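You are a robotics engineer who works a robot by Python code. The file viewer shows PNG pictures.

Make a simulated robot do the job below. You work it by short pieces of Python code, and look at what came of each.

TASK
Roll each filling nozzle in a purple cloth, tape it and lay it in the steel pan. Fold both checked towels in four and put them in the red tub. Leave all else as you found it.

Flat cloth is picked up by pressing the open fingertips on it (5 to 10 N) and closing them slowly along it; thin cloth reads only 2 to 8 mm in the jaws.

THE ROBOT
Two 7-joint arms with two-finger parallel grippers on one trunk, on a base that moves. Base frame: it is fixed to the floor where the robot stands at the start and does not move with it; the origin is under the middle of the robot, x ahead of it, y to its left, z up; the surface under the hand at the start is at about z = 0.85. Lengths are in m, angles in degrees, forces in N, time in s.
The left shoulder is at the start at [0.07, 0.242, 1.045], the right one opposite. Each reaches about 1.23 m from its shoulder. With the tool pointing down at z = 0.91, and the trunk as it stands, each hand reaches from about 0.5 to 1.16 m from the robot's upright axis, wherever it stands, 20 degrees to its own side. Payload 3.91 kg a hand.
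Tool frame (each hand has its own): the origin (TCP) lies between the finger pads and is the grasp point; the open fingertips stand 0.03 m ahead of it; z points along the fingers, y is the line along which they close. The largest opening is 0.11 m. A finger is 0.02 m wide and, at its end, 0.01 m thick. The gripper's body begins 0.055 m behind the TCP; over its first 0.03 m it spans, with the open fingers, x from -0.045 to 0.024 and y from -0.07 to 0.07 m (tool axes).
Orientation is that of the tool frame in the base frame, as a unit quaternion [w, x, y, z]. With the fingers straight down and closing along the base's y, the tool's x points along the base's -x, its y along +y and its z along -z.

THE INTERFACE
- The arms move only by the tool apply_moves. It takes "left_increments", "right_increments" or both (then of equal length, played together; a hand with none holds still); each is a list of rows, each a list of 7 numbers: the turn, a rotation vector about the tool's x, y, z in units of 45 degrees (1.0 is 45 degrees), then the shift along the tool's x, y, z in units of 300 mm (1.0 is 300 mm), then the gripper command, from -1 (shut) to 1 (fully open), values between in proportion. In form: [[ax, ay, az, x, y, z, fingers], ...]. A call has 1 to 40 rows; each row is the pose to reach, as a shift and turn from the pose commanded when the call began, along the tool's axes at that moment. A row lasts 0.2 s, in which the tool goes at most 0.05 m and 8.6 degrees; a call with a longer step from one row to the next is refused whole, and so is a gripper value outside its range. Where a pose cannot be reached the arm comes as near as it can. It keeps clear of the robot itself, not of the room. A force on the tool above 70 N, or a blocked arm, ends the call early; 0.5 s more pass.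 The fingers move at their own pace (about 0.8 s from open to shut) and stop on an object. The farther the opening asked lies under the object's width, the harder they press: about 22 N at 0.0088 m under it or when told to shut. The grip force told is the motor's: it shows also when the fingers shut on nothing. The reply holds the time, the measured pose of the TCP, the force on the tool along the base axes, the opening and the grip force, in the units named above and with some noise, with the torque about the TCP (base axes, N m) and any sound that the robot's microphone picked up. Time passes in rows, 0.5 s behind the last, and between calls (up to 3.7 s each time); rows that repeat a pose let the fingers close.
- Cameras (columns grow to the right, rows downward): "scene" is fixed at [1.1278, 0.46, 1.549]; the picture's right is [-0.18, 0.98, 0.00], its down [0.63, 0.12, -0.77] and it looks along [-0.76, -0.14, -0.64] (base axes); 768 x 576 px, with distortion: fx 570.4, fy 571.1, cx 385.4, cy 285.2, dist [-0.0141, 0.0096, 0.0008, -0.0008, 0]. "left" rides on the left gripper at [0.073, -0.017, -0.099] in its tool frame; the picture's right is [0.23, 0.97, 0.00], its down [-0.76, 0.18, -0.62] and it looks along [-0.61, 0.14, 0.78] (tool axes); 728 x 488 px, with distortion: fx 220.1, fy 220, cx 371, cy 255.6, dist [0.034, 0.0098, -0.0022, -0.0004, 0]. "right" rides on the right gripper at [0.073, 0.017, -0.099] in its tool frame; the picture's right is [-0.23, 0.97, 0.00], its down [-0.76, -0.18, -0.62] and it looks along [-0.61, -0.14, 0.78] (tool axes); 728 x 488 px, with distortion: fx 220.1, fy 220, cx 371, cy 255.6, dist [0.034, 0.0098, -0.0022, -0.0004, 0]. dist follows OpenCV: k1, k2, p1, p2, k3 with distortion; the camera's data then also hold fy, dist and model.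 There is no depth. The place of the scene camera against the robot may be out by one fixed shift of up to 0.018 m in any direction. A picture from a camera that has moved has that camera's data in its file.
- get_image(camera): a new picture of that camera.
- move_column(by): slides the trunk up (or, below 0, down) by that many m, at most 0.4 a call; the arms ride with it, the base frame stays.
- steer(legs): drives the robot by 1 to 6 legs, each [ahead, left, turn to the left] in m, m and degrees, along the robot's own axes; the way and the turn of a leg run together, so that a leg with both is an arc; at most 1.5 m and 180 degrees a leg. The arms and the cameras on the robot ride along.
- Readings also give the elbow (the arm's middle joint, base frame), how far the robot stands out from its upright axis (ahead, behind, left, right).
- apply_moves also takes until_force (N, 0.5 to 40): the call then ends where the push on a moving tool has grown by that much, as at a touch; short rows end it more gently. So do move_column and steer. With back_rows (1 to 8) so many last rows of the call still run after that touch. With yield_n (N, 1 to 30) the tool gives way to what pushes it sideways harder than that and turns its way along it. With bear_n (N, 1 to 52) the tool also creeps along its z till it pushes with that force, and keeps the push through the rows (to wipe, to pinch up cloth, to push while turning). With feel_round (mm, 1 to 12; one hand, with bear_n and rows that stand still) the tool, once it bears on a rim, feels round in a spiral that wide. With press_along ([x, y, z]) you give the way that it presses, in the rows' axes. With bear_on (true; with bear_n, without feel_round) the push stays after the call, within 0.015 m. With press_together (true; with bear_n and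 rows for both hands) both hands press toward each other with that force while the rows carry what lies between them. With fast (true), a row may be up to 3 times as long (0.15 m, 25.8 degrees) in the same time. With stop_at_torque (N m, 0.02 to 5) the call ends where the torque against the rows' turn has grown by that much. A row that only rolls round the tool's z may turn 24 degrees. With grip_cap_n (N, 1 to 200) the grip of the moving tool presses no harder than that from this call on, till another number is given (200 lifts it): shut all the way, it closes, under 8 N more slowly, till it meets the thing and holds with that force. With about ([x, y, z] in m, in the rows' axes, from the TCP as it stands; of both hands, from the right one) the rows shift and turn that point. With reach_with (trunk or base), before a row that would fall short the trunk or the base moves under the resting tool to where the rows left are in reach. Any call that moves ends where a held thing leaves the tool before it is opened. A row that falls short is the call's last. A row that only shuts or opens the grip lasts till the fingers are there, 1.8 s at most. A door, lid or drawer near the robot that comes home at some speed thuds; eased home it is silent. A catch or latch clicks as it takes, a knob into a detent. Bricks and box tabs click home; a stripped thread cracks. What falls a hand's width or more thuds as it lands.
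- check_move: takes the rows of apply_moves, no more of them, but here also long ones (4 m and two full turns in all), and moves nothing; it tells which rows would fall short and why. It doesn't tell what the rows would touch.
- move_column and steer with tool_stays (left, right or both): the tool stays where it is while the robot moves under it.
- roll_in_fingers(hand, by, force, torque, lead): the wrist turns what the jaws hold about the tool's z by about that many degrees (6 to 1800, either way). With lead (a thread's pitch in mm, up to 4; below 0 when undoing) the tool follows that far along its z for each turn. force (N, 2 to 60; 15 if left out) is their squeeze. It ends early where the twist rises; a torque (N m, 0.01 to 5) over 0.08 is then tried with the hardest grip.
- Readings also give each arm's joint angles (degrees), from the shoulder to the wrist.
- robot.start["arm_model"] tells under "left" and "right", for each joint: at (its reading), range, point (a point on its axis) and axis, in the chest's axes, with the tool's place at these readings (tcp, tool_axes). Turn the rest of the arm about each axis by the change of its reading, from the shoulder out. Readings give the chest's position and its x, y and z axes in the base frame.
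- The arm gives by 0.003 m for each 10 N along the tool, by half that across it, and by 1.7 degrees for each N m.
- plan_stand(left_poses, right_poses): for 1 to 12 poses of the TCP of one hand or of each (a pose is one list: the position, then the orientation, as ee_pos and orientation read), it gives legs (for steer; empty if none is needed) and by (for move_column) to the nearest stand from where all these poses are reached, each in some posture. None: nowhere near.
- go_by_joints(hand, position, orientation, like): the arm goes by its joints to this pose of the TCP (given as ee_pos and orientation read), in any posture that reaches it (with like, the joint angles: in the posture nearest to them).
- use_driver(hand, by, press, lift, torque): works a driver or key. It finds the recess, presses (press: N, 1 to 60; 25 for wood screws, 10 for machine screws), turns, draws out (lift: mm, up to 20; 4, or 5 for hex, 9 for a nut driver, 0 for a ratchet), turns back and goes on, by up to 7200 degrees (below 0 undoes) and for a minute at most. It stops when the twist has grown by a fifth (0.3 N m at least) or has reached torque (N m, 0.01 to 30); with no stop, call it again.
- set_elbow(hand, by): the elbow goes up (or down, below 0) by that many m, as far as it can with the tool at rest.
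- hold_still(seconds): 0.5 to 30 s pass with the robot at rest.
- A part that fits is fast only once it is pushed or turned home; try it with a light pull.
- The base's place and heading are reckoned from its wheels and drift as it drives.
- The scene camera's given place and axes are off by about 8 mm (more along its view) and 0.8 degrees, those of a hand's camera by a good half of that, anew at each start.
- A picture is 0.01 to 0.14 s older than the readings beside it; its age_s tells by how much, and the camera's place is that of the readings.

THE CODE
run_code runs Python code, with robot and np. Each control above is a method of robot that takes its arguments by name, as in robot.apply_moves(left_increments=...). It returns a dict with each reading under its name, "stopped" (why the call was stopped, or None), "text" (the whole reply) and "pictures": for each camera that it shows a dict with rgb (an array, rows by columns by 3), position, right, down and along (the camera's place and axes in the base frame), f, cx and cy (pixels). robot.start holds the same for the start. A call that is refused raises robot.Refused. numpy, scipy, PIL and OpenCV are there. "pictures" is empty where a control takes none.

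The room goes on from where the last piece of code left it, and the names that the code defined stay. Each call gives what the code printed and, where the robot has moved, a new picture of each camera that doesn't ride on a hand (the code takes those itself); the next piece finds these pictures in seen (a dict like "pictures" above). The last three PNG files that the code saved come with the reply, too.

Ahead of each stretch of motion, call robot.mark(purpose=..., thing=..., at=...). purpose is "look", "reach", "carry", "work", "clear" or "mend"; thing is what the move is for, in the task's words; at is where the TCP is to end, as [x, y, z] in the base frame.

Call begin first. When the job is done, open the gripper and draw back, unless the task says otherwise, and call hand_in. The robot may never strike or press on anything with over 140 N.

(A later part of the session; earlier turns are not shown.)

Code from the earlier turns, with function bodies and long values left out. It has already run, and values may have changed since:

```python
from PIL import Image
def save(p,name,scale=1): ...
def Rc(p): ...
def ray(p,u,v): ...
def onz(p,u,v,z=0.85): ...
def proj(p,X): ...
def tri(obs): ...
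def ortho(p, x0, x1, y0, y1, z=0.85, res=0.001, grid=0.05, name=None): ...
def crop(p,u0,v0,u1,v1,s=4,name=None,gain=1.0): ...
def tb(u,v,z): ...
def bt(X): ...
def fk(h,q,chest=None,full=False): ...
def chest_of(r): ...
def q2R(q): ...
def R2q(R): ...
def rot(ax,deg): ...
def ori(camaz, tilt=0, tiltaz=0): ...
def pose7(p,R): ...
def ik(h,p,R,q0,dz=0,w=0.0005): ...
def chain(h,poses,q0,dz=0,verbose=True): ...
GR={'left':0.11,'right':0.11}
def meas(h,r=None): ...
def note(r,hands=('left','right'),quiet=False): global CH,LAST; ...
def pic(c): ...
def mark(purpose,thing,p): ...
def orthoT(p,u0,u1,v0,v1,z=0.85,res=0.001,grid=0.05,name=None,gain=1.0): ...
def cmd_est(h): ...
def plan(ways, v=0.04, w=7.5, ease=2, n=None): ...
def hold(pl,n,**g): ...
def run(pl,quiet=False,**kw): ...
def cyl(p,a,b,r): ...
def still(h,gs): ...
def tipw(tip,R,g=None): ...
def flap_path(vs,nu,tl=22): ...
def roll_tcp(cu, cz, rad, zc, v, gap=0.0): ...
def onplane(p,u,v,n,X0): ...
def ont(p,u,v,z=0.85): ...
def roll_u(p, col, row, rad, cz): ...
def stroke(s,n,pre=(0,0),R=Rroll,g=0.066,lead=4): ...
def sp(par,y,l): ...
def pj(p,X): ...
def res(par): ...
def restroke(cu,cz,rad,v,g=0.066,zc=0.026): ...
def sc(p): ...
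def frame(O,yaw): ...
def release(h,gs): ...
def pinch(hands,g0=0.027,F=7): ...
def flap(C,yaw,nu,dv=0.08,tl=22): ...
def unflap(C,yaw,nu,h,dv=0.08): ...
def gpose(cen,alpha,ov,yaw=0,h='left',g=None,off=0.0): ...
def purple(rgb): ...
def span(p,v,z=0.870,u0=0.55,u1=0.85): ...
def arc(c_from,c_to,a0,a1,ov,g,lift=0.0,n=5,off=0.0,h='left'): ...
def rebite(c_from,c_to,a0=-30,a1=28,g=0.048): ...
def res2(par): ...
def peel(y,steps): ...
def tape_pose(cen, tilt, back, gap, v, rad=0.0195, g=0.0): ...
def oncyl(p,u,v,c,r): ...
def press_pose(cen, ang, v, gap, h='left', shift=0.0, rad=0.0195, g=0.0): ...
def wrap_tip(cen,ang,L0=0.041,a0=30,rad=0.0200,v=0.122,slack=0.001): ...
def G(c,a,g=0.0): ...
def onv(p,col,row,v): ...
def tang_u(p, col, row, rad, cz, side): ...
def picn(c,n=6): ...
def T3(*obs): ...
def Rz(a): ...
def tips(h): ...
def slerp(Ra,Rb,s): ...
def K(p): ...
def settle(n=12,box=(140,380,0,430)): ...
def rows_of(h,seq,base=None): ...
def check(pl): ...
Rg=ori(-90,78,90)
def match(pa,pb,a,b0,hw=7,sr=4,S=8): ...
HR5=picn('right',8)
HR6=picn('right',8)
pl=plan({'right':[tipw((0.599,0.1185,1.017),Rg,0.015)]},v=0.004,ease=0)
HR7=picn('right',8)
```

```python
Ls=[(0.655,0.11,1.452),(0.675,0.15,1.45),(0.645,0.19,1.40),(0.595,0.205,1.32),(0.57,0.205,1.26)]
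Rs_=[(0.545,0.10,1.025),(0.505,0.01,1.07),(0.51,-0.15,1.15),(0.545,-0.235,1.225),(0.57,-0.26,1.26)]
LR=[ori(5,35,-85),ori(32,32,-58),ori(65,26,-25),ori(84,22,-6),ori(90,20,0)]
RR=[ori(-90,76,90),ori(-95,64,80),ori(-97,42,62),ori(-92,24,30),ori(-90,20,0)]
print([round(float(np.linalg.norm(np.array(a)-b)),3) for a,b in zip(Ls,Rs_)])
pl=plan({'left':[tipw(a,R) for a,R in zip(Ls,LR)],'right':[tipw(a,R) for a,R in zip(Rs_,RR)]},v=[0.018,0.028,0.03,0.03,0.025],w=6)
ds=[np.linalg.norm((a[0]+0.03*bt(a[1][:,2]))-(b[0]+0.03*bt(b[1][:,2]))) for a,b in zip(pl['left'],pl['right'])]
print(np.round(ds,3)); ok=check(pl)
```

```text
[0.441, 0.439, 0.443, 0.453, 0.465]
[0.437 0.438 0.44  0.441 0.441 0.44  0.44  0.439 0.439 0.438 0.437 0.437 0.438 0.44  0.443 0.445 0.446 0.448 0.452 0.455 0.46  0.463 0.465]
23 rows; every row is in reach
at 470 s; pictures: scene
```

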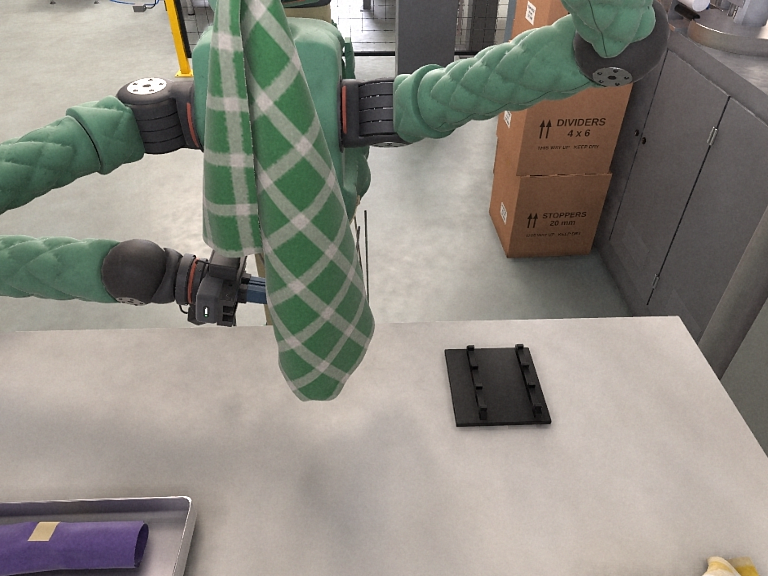

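```python
mark('work','green checked towel, spread between both hands',tb(0.56,0.205,1.288))
r=run(pl)
PS=settle(box=(60,420,0,430))
print(tips('left'),tips('right'))
PL=pic('left'); PR=pic('right'); save(PL,'l.png',2); save(PR,'r.png',2)
```

```text
t 475.3 stopped: None
  left uvz [0.561  0.2034 1.2878] F(uvz) [ 0.1  0.5 -0.5] w 0.002 gf 22.3 q [139.  50. -97. 116. 114. -96. -24.]
  right uvz [ 0.5613 -0.2599  1.2886] F(uvz) [-0.1  0.1 -0.2] w 0.002 gf 22.1 q [ 152.   56. -113.  117.  -64.   91.  146.]
   ["left joints allow a turn about the tool's z of: [150.0, -210.0]", "right joints allow a turn about the tool's z of: [30.0, -320.0]"]
475.3 752; 475.3 97; 475.3 0; [0.5711 0.2035 1.2596] [ 0.5715 -0.2598  1.2604]
at 477 s; pictures: scene, l.png, r.png
```

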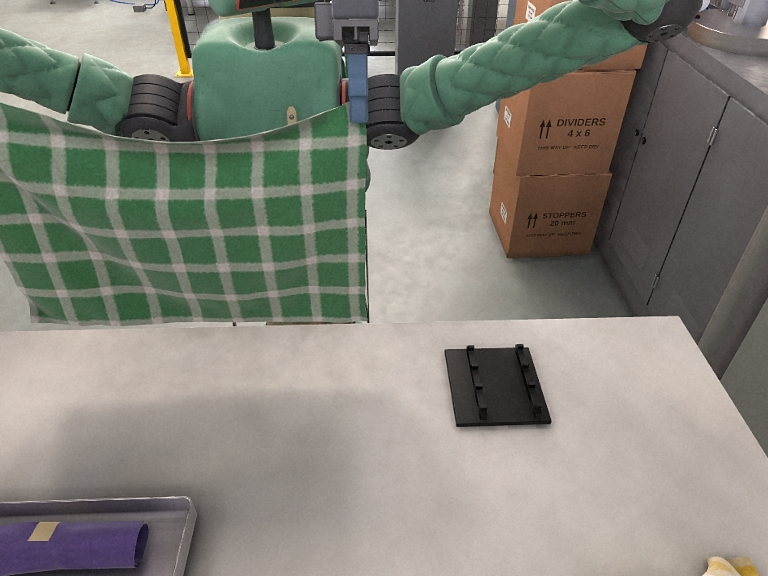

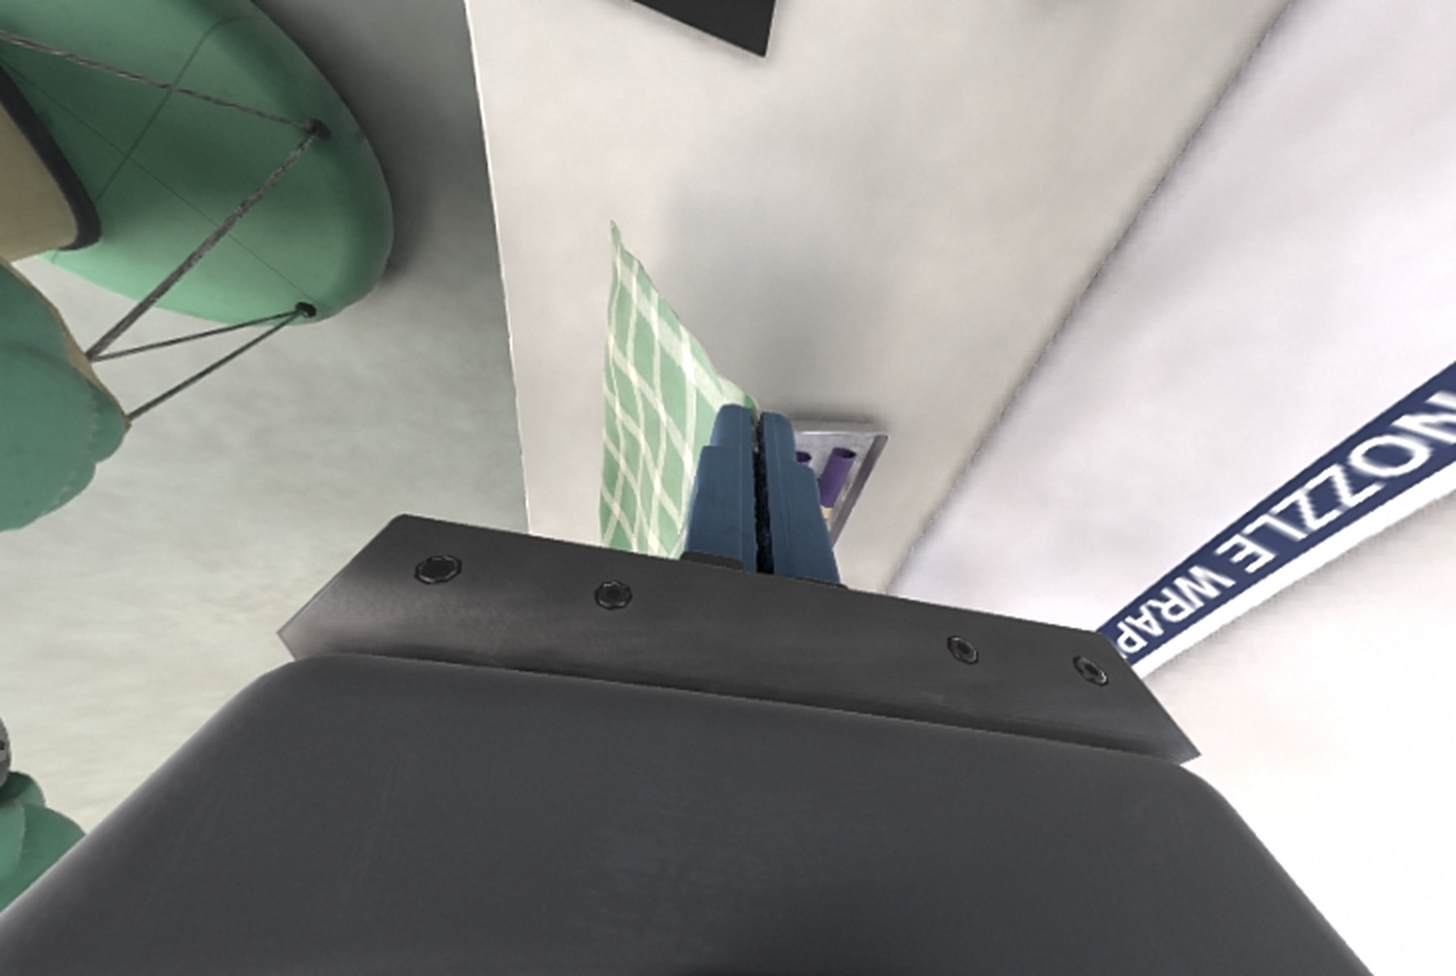

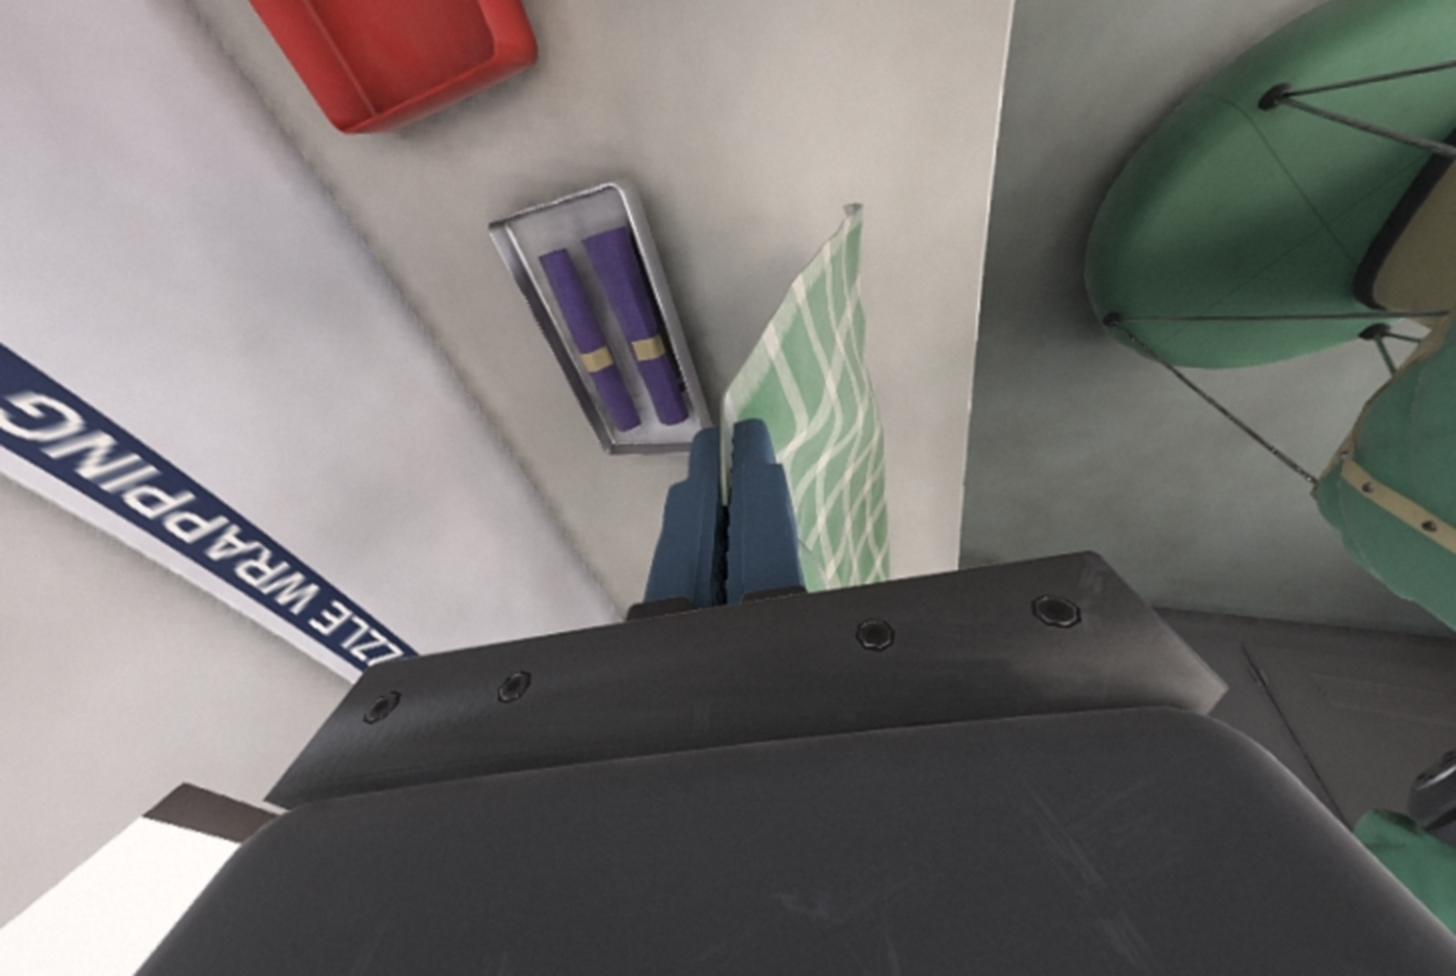

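```python
PS=picn('scene',6); PL=picn('left',6); PR=picn('right',6)
crop(PS,0,60,400,350,4,'s.png')
a=crop(PL,280,90,400,230,6); b=crop(PR,340,85,460,225,6); Image.fromarray(np.hstack([a,b])).save('h.png')
print('D',T3((sc(PS),368,322),(PL,305.5,110)))
print('WW',T3((sc(PS),30,322),(PR,429,102)))
print(np.round(pj(sc(PS),tips('left')),1),np.round(pj(sc(PS),tips('right')),1))
```

```text
D (array([0.5677, 0.211 , 0.9378]), [0.001, 0.001])
WW (array([ 0.5808, -0.2867,  0.9676]), [0.0042, 0.0042])
[[357.3 127.2]] [[-38.9 132.6]]
at 477 s; pictures: s.png, h.png
```

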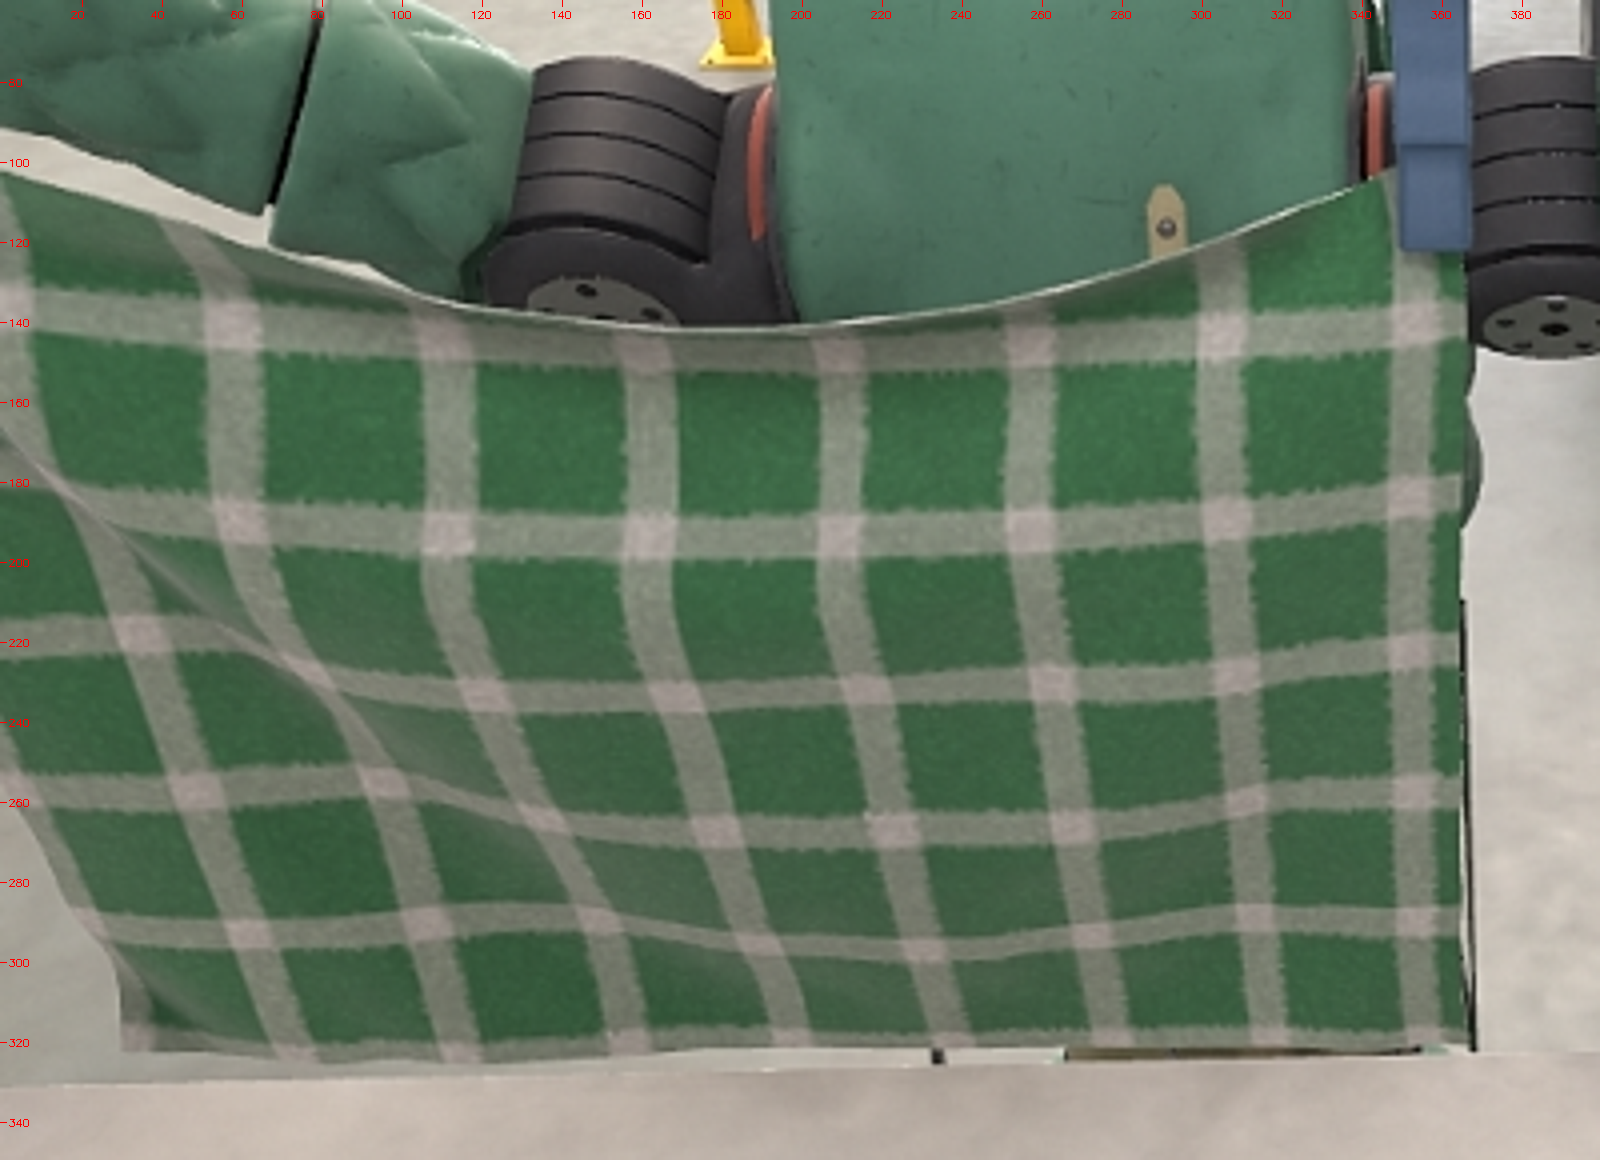

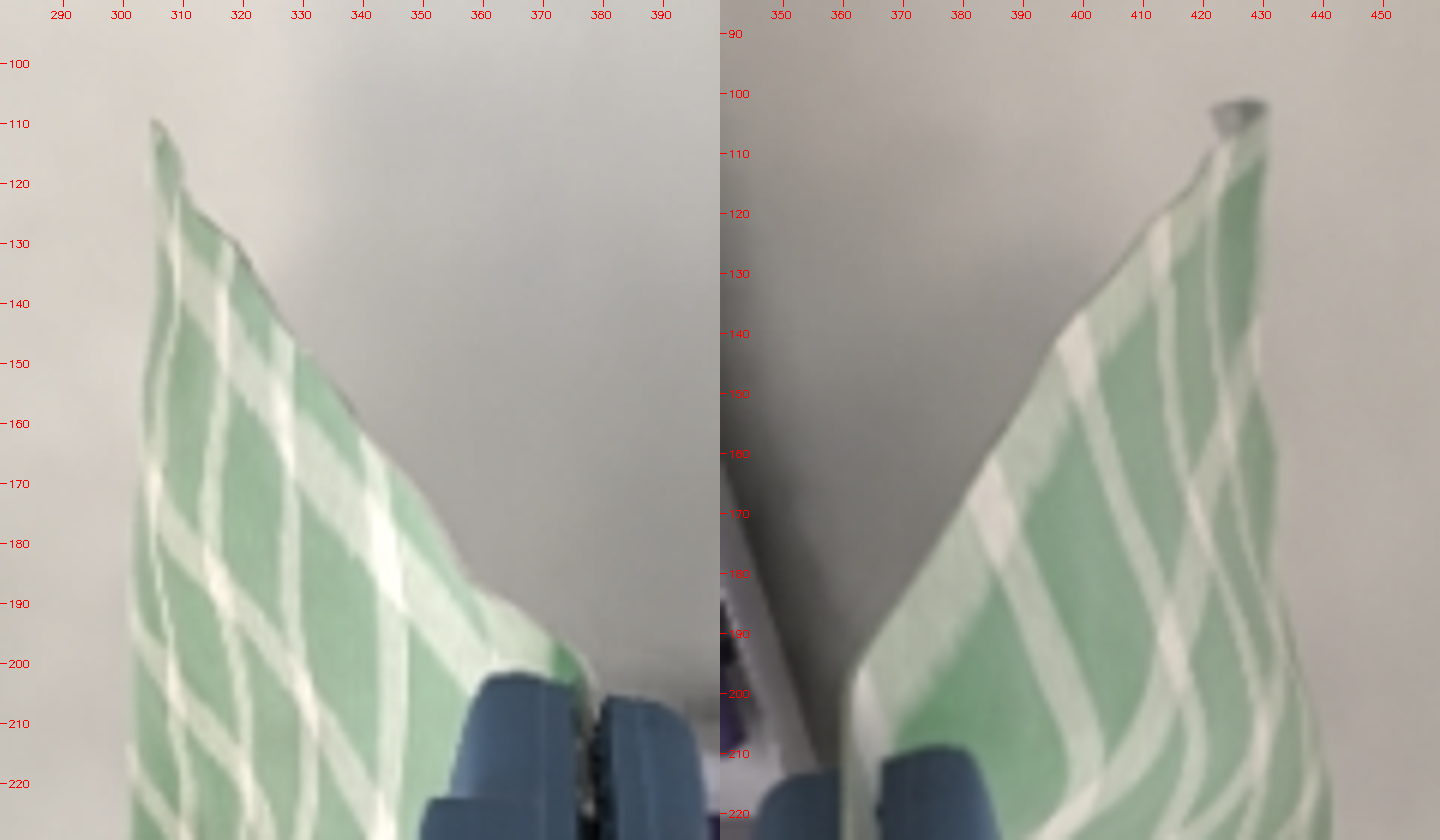

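```python
print([j['range'] for j in robot.start['arm_model']['left']['joints']] if 'joints' in robot.start['arm_model']['left'] else robot.start['arm_model']['left'])
vL,vR=0.205,-0.269
def two(seq,vL,vR):
    return {'left':[tipw((s[0],vL,s[1]),ori(90,s[2],0),s[3] if len(s)>3 else None) for s in seq],'right':[tipw((s[0],vR,s[1]),ori(-90,s[2],0),s[3] if len(s)>3 else None) for s in seq]}
A=[(0.555,1.205,18),(0.575,1.165,15),(0.63,1.135,10),(0.71,1.075,5),(0.785,1.005,5)]
B=[(0.74,0.985,20),(0.67,0.935,38),(0.625,0.885,45),(0.612,0.866,45),(0.575,0.90,45),(0.57,0.98,30)]
pl=plan(two(A+B,vL,vR),v=0.025); check(pl)
```

```text
{'at': [-60.48, 83.88, 86.81, 104.59, 93.52, -115.77, 9.34], 'range': [[-66.0, 170.0], [-23.0, 147.0], [-147.0, 147.0], [2.0, 144.0], [-164.0, 164.0], [-115.0, 115.0], [-172.0, 172.0]], 'point': [[0.0621, 0.1514, 0.0019], [0.0621, 0.238, 0.0022], [0.0471, 0.3993, -0.0057], [0.0451, 0.7797, -0.0076], [0.1911, 0.7926, 0.0661], [0.4907, 0.7419, 0.2174], [0.4914, 0.7423, 0.1624]], 'axis': [[0.0, -1.0, -0.0043], [0.4993, 0.0037, -0.8664], [0.0924, -0.9945, 0.0489], [0.4507, -0.0021, -0.8927], [-0.8826, 0.1493, -0.4459], [-0.1617, -0.9868, -0.0105], [-0.0139, -0.0083, 0.9999]], 'slides': [False, False, False, False, False, False, False], 'tcp': [0.4933, 0.7435, 0.0274], 'tool_axes': [[-0.9999, -0.0005, -0.0139], [-0.0006, 1.0, 0.0083], [0.0139, 0.0083, -0.9999]]}
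33 rows; left hand would fall short: row 28, 29 (row 28: joint 4 at its end (1 is at the shoulder); short by 0.016 m and 0.0 degrees; another posture of the arm reaches the last pose; with reach_with the robot looks for a place from which the rows are in reach)
right hand would fall short: row 28, 29 (row 28: joint 4, 7 at its end (1 is at the shoulder); short by 0.019 m and 0.0 degrees; another posture of the arm reaches the last pose; with reach_with the robot looks for a place from which the rows are in reach)
at 477 s; pictures: scene
```

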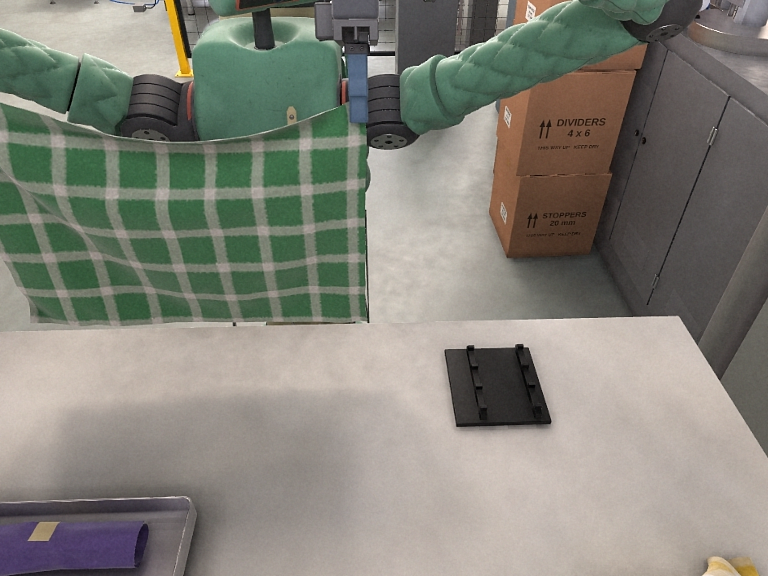

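```python
A=[(0.572,1.195,16),(0.60,1.162,12),(0.665,1.135,6),(0.74,1.075,2),(0.795,0.985,5)]
pl=plan(two(A,vL,vR),v=[0.025,0.018,0.02,0.024,0.024])
mark('work','green checked towel, first fold',tb(0.635,0.205,0.887))
r=run(pl)
PS=picn('scene',4); PL=picn('left',4); PR=picn('right',4)
save(PL,'l.png',2); save(PR,'r.png',2)
```

```text
t 481.1 stopped: None
  left uvz [0.7928 0.2043 1.0163] F(uvz) [-0.6 -0.7 -0.5] w 0.002 gf 21.9 q [ 116.   41. -108.   98.  105.  -84.  -37.]
  right uvz [ 0.7911 -0.2697  1.0146] F(uvz) [0.1 0.5 0.1] w 0.002 gf 21.7 q [ 126.   45. -122.   98.  -70.   78.  135.]
   ["left joints allow a turn about the tool's z of: [130.0, -220.0]", "right joints allow a turn about the tool's z of: [40.0, -310.0]"]
at 481 s; pictures: scene, l.png, r.png
```

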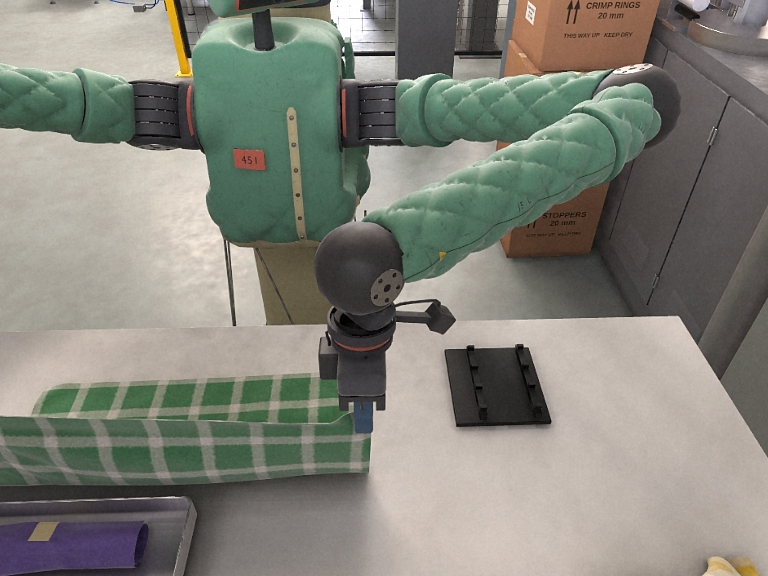

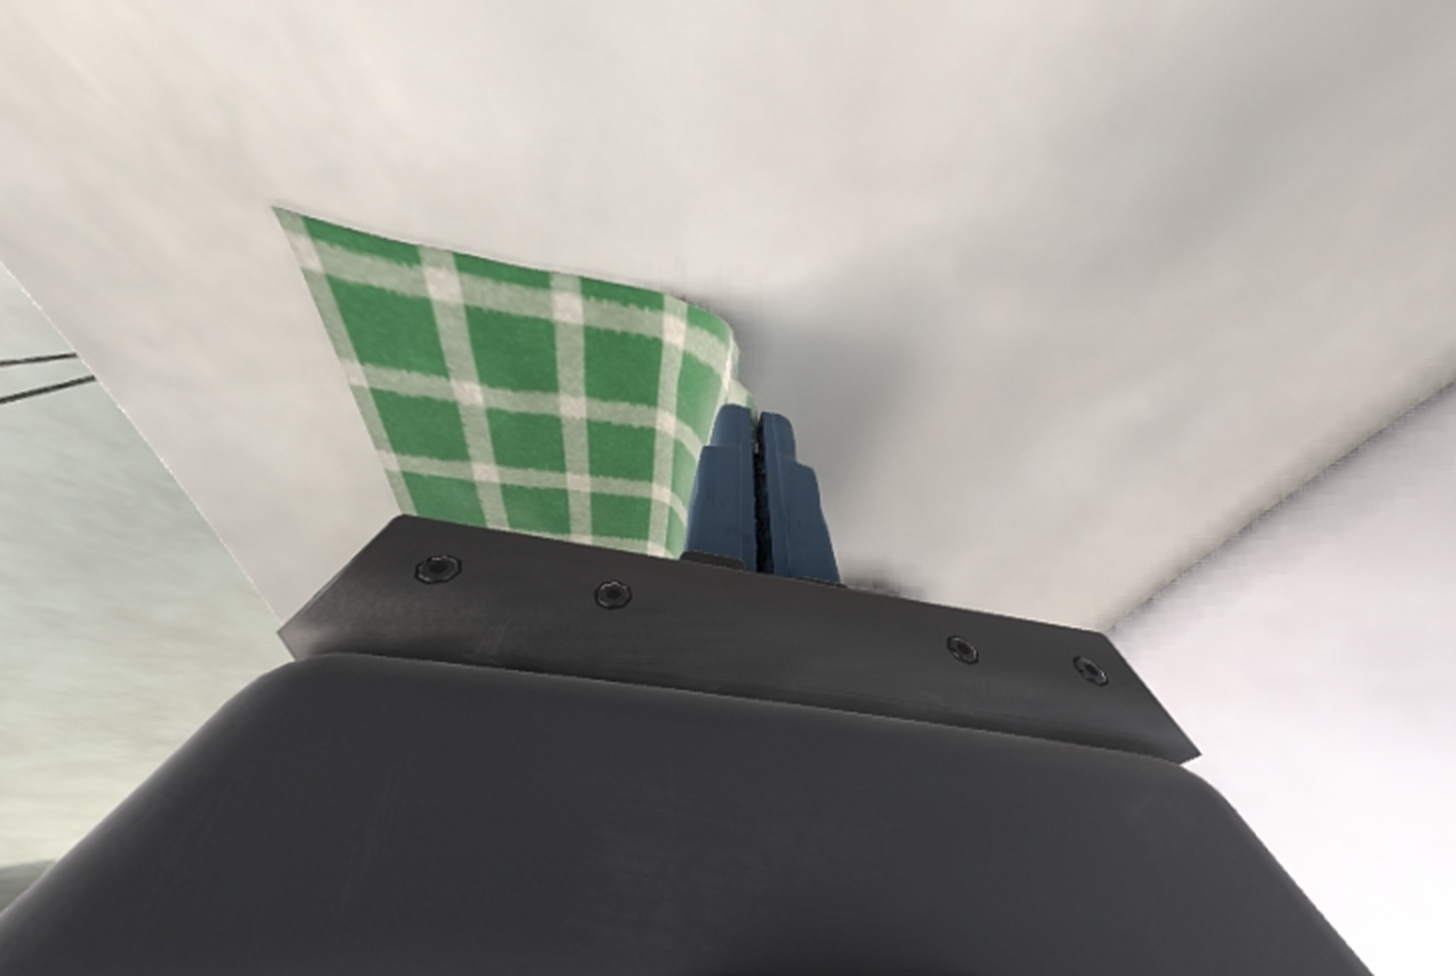

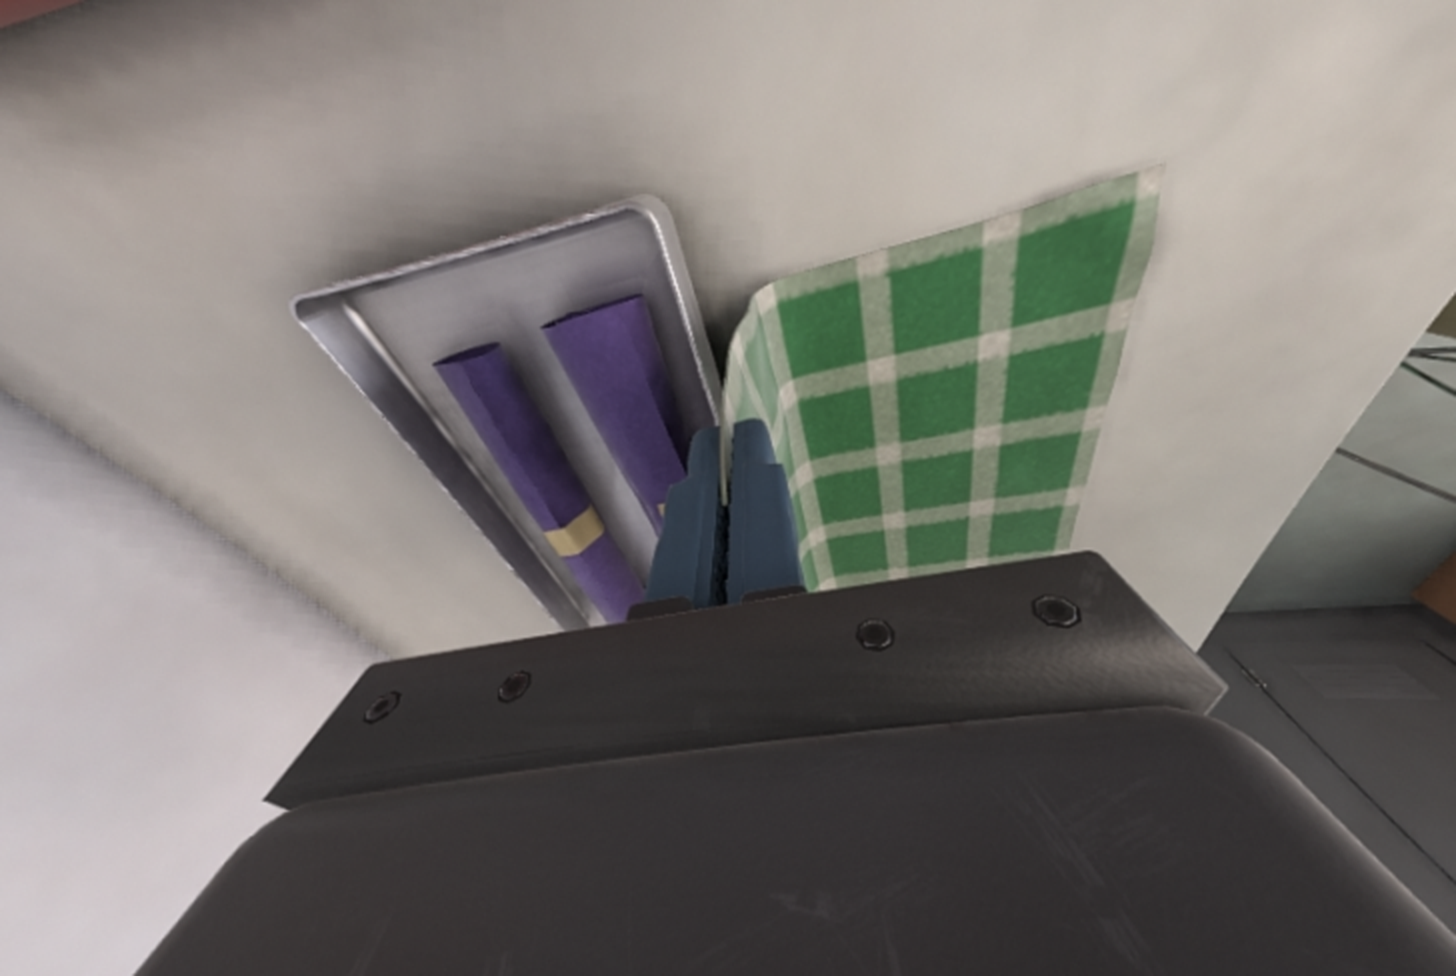

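```python
cD=ont(PL,136.5,103,0.852); cW=ont(PR,583,81.5,0.852)
print('D',cD,'WW',cW)
print('left edge',[np.round(ont(PL,*c,0.852),4) for c in [(220,124),(284,137),(337,148)]])
print('right edge',[np.round(ont(PR,*c,0.852),4) for c in [(500,108),(436,126)]])
print('bottom edge',[np.round(ont(PR,*c,0.852),4) for c in [(567,150),(552,205),(540,255)]],[np.round(ont(PL,*c,0.852),4) for c in [(173,185),(190,230)]])
print('scene',[np.round(ont(sc(PS),*c,0.852),4) for c in [(45,386),(150,380),(300,373)]])
print(tips('left'),tips('right'))
```

```text
D [0.5931 0.2064 0.852 ] WW [ 0.616  -0.2942  0.852 ]
left edge [array([0.6553, 0.2072, 0.852 ]), array([0.7127, 0.2098, 0.852 ]), array([0.7664, 0.2113, 0.852 ])]
right edge [array([ 0.6768, -0.2924,  0.852 ]), array([ 0.7336, -0.2916,  0.852 ])]
bottom edge [array([ 0.6107, -0.2399,  0.852 ]), array([ 0.6081, -0.1791,  0.852 ]), array([ 0.6039, -0.1018,  0.852 ])] [array([0.5969, 0.1333, 0.852 ]), array([0.5979, 0.0737, 0.852 ])]
scene [array([ 0.6075, -0.3015,  0.852 ]), array([ 0.6001, -0.139 ,  0.852 ]), array([0.5926, 0.0987, 0.852 ])]
[0.7954 0.2041 0.9864] [ 0.7935 -0.2697  0.9847]
at 481 s; pictures: none, as the robot has not moved
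```

```python
def twoB(seq,L,R):
    return {'left':[tipw((L[0]+s[0],L[1],s[1]),ori(90,s[2],0),s[3] if len(s)>3 else None) for s in seq],'right':[tipw((R[0]+s[0],R[1],s[1]),ori(-90,s[2],0),s[3] if len(s)>3 else None) for s in seq]}
Lf=(0.619,0.199); Rf=(0.641,-0.277)
B=[(0.115,0.955,22),(0.055,0.915,38),(0.012,0.882,45),(0,0.869,45)]
C_=[(0,0.869,45,0.016),(-0.022,0.892,42,0.02),(-0.028,0.96,28,0.03)]
pl=plan(twoB(B+C_,Lf,Rf),v=0.02); ok=check(pl)
if ok:
    pl=plan(twoB(B,Lf,Rf),v=[0.022,0.02,0.015,0.01],w=6)
    r=run(pl)
    PS=picn('scene',4); PL=picn('left',4); PR=picn('right',4)
    save(PL,'l.png',2); save(PR,'r.png',2); print(tips('left'),tips('right'))
```

```text
20 rows; every row is in reach
t 484.8 stopped: None
  left uvz [0.5979 0.1985 0.8891] F(uvz) [ 1.1  0.2 -0.5] w 0.002 gf 21.8 q [ 112.   54. -118.  141.   43.  -75.    8.]
  right uvz [ 0.6203 -0.2768  0.8894] F(uvz) [-0.3  1.2  0.1] w 0.002 gf 22.0 q [ 107.   69. -112.  139. -136.   69.  171.]
   ["left joints allow a turn about the tool's z of: [200.0, -180.0]", "right joints allow a turn about the tool's z of: [0.0, -350.0]"]
[0.6191 0.1985 0.8679] [ 0.6415 -0.2769  0.8682]
at 485 s; pictures: scene, l.png, r.png
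```

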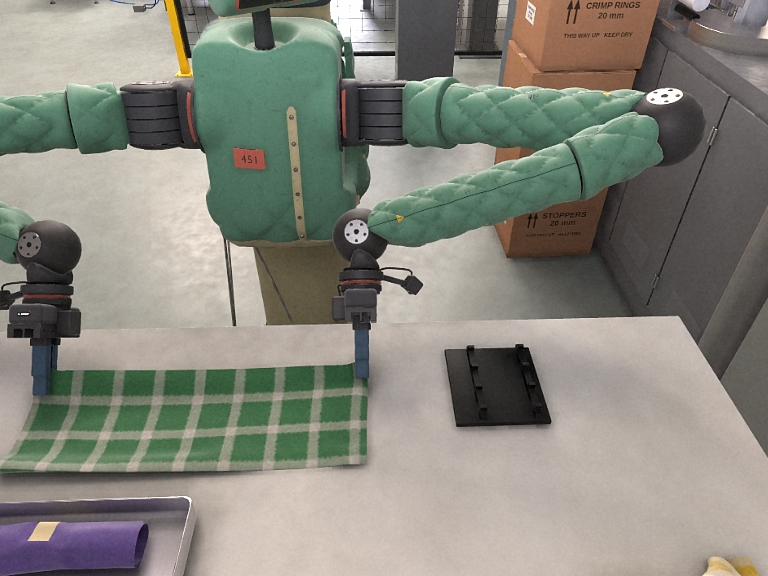

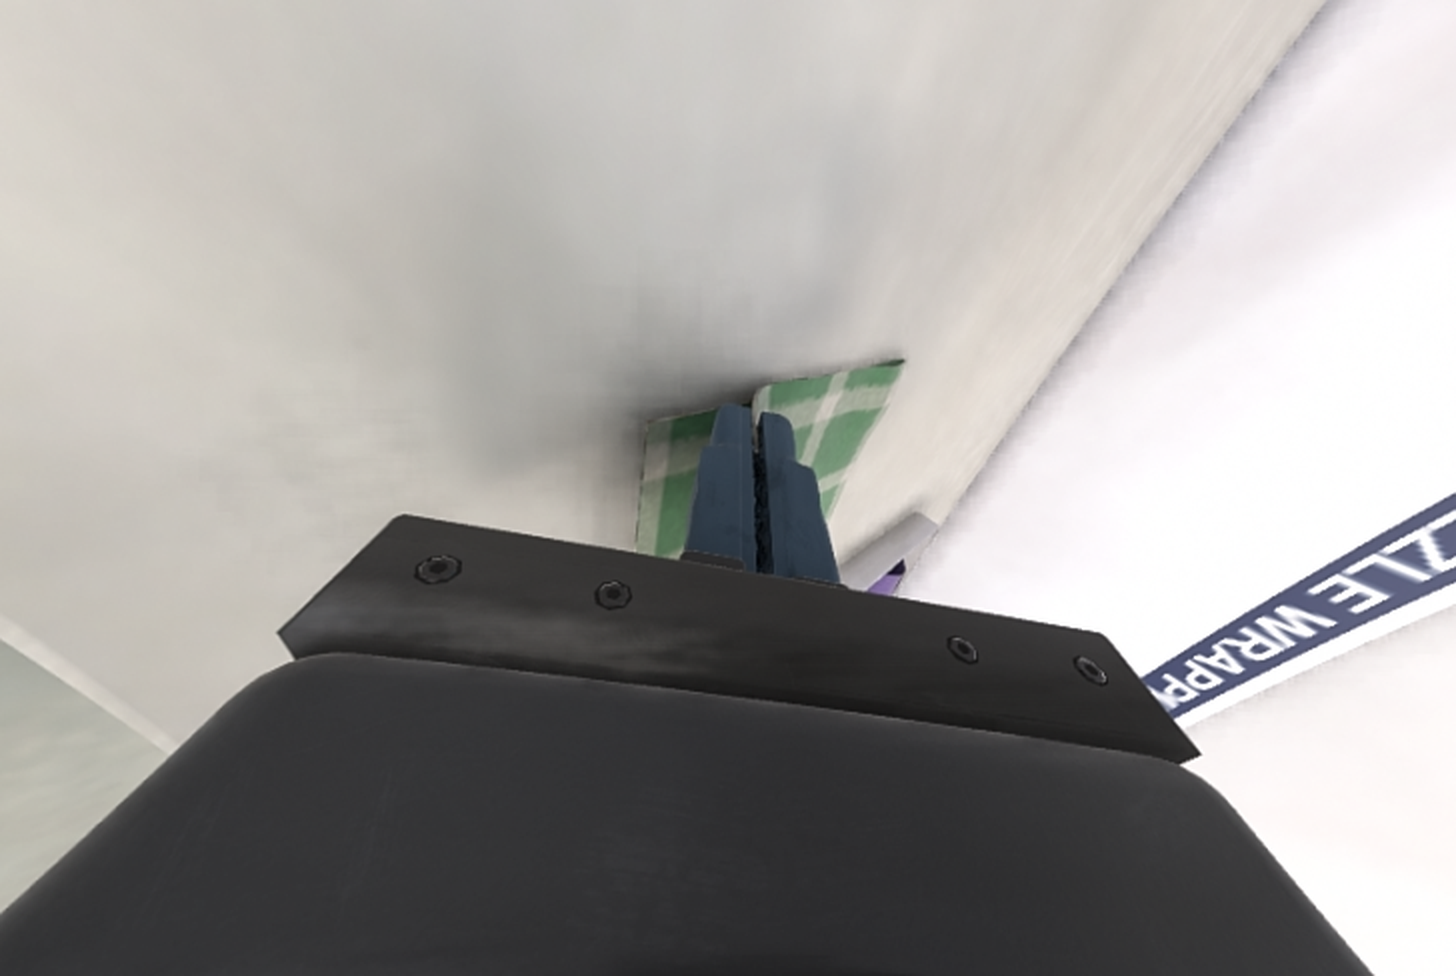

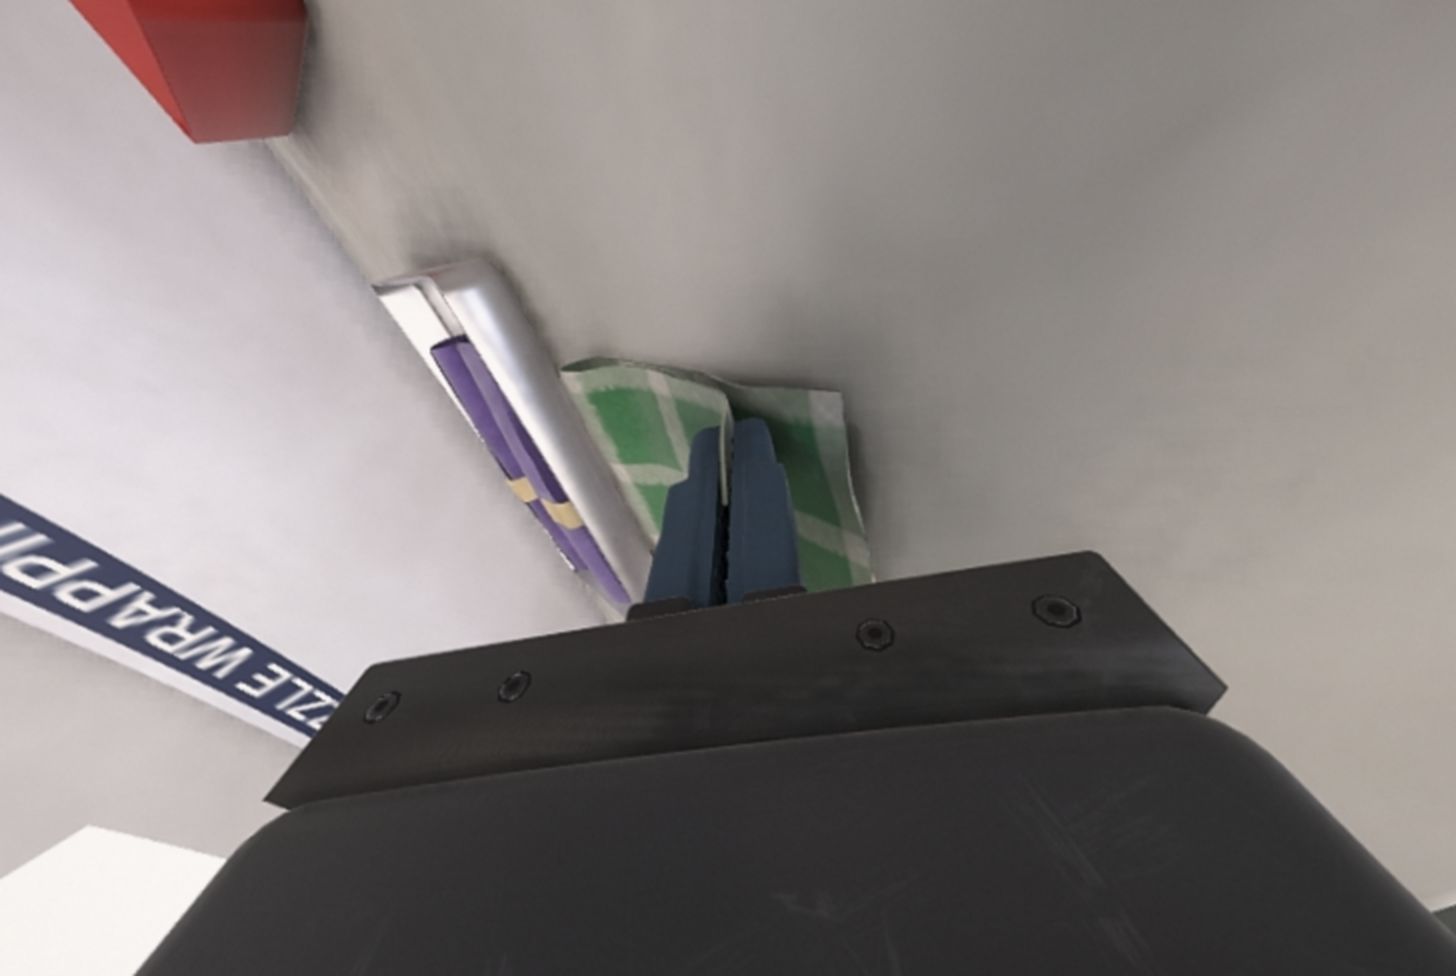

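```python
print('D',ont(PL,323,211,0.852),'WW',ont(PR,420,196,0.852))
print('foldL',ont(PL,452,180,0.857),'foldR',ont(PR,281,185,0.857))
print('scene',[np.round(ont(sc(PS),*c,0.857),4) for c in [(367,462),(200,470),(3,468)]])
crop(PS,0,320,400,500,4,'s.png')
```

```text
D [0.5902 0.2058 0.852 ] WW [ 0.6117 -0.2942  0.852 ]
foldL [0.7465 0.2114 0.857 ] foldR [ 0.7993 -0.2813  0.857 ]
scene [array([0.7623, 0.2057, 0.857 ]), array([ 0.7679, -0.0224,  0.857 ]), array([ 0.7568, -0.2935,  0.857 ])]
at 485 s; pictures: s.png
```

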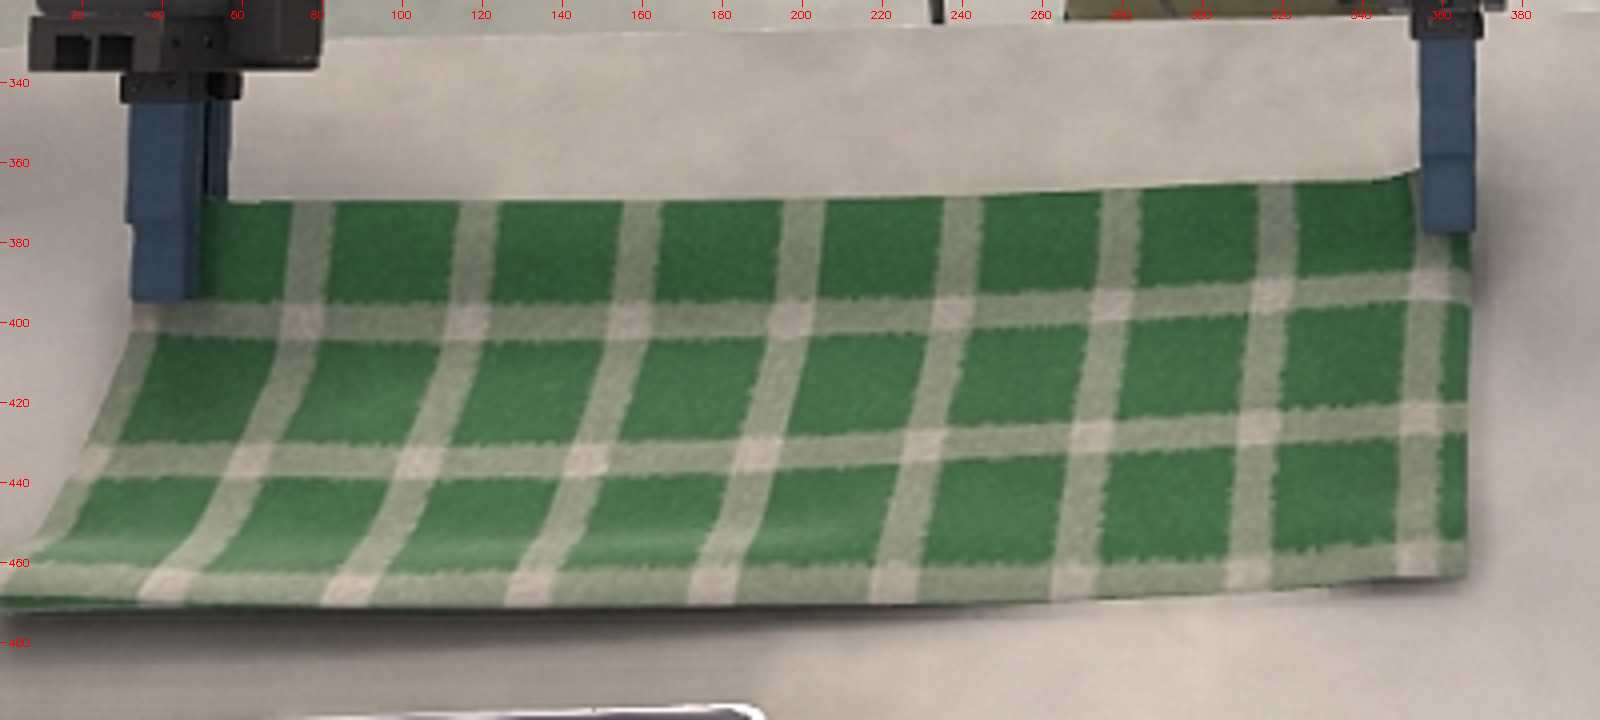

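```python
mark('clear','green checked towel',tb(0.577,0.199,0.986))
pl0={h:still(h,[0.016,0.016]) for h in ('left','right')}
GRs=dict(GR); GR['left']=GR['right']=0.016
pl=plan(twoB([(-0.021,0.889,43,0.018),(-0.028,0.925,33,0.024),(-0.028,0.965,22,0.035)],Lf,Rf),v=[0.011,0.02,0.025],w=6,ease=1); GR.update(GRs)
pl={h:pl0[h]+pl[h] for h in pl}
ok=check(pl)
r=run(pl)
PS=picn('scene',4); PL=picn('left',4); PR=picn('right',4)
save(PL,'l.png',2); save(PR,'r.png',2); crop(PS,0,320,400,500,4,'s.png')
```

```text
10 rows; every row is in reach
t 487.9 stopped: None
  left uvz [0.5795 0.1987 0.993 ] F(uvz) [-0.   0.8 -0.7] w 0.0347 gf 0.0 q [ 123.   54. -110.  134.   86.  -78.  -11.]
  right uvz [ 0.6015 -0.2773  0.9929] F(uvz) [-0.3 -0.3  0.1] w 0.035 gf 0.1 q [ 117.   66. -105.  132.  -95.   81.  156.]
   ["left joints allow a turn about the tool's z of: [160.0, -180.0]", "right joints allow a turn about the tool's z of: [10.0, -320.0]"]
at 488 s; pictures: scene, l.png, r.png, s.png
```

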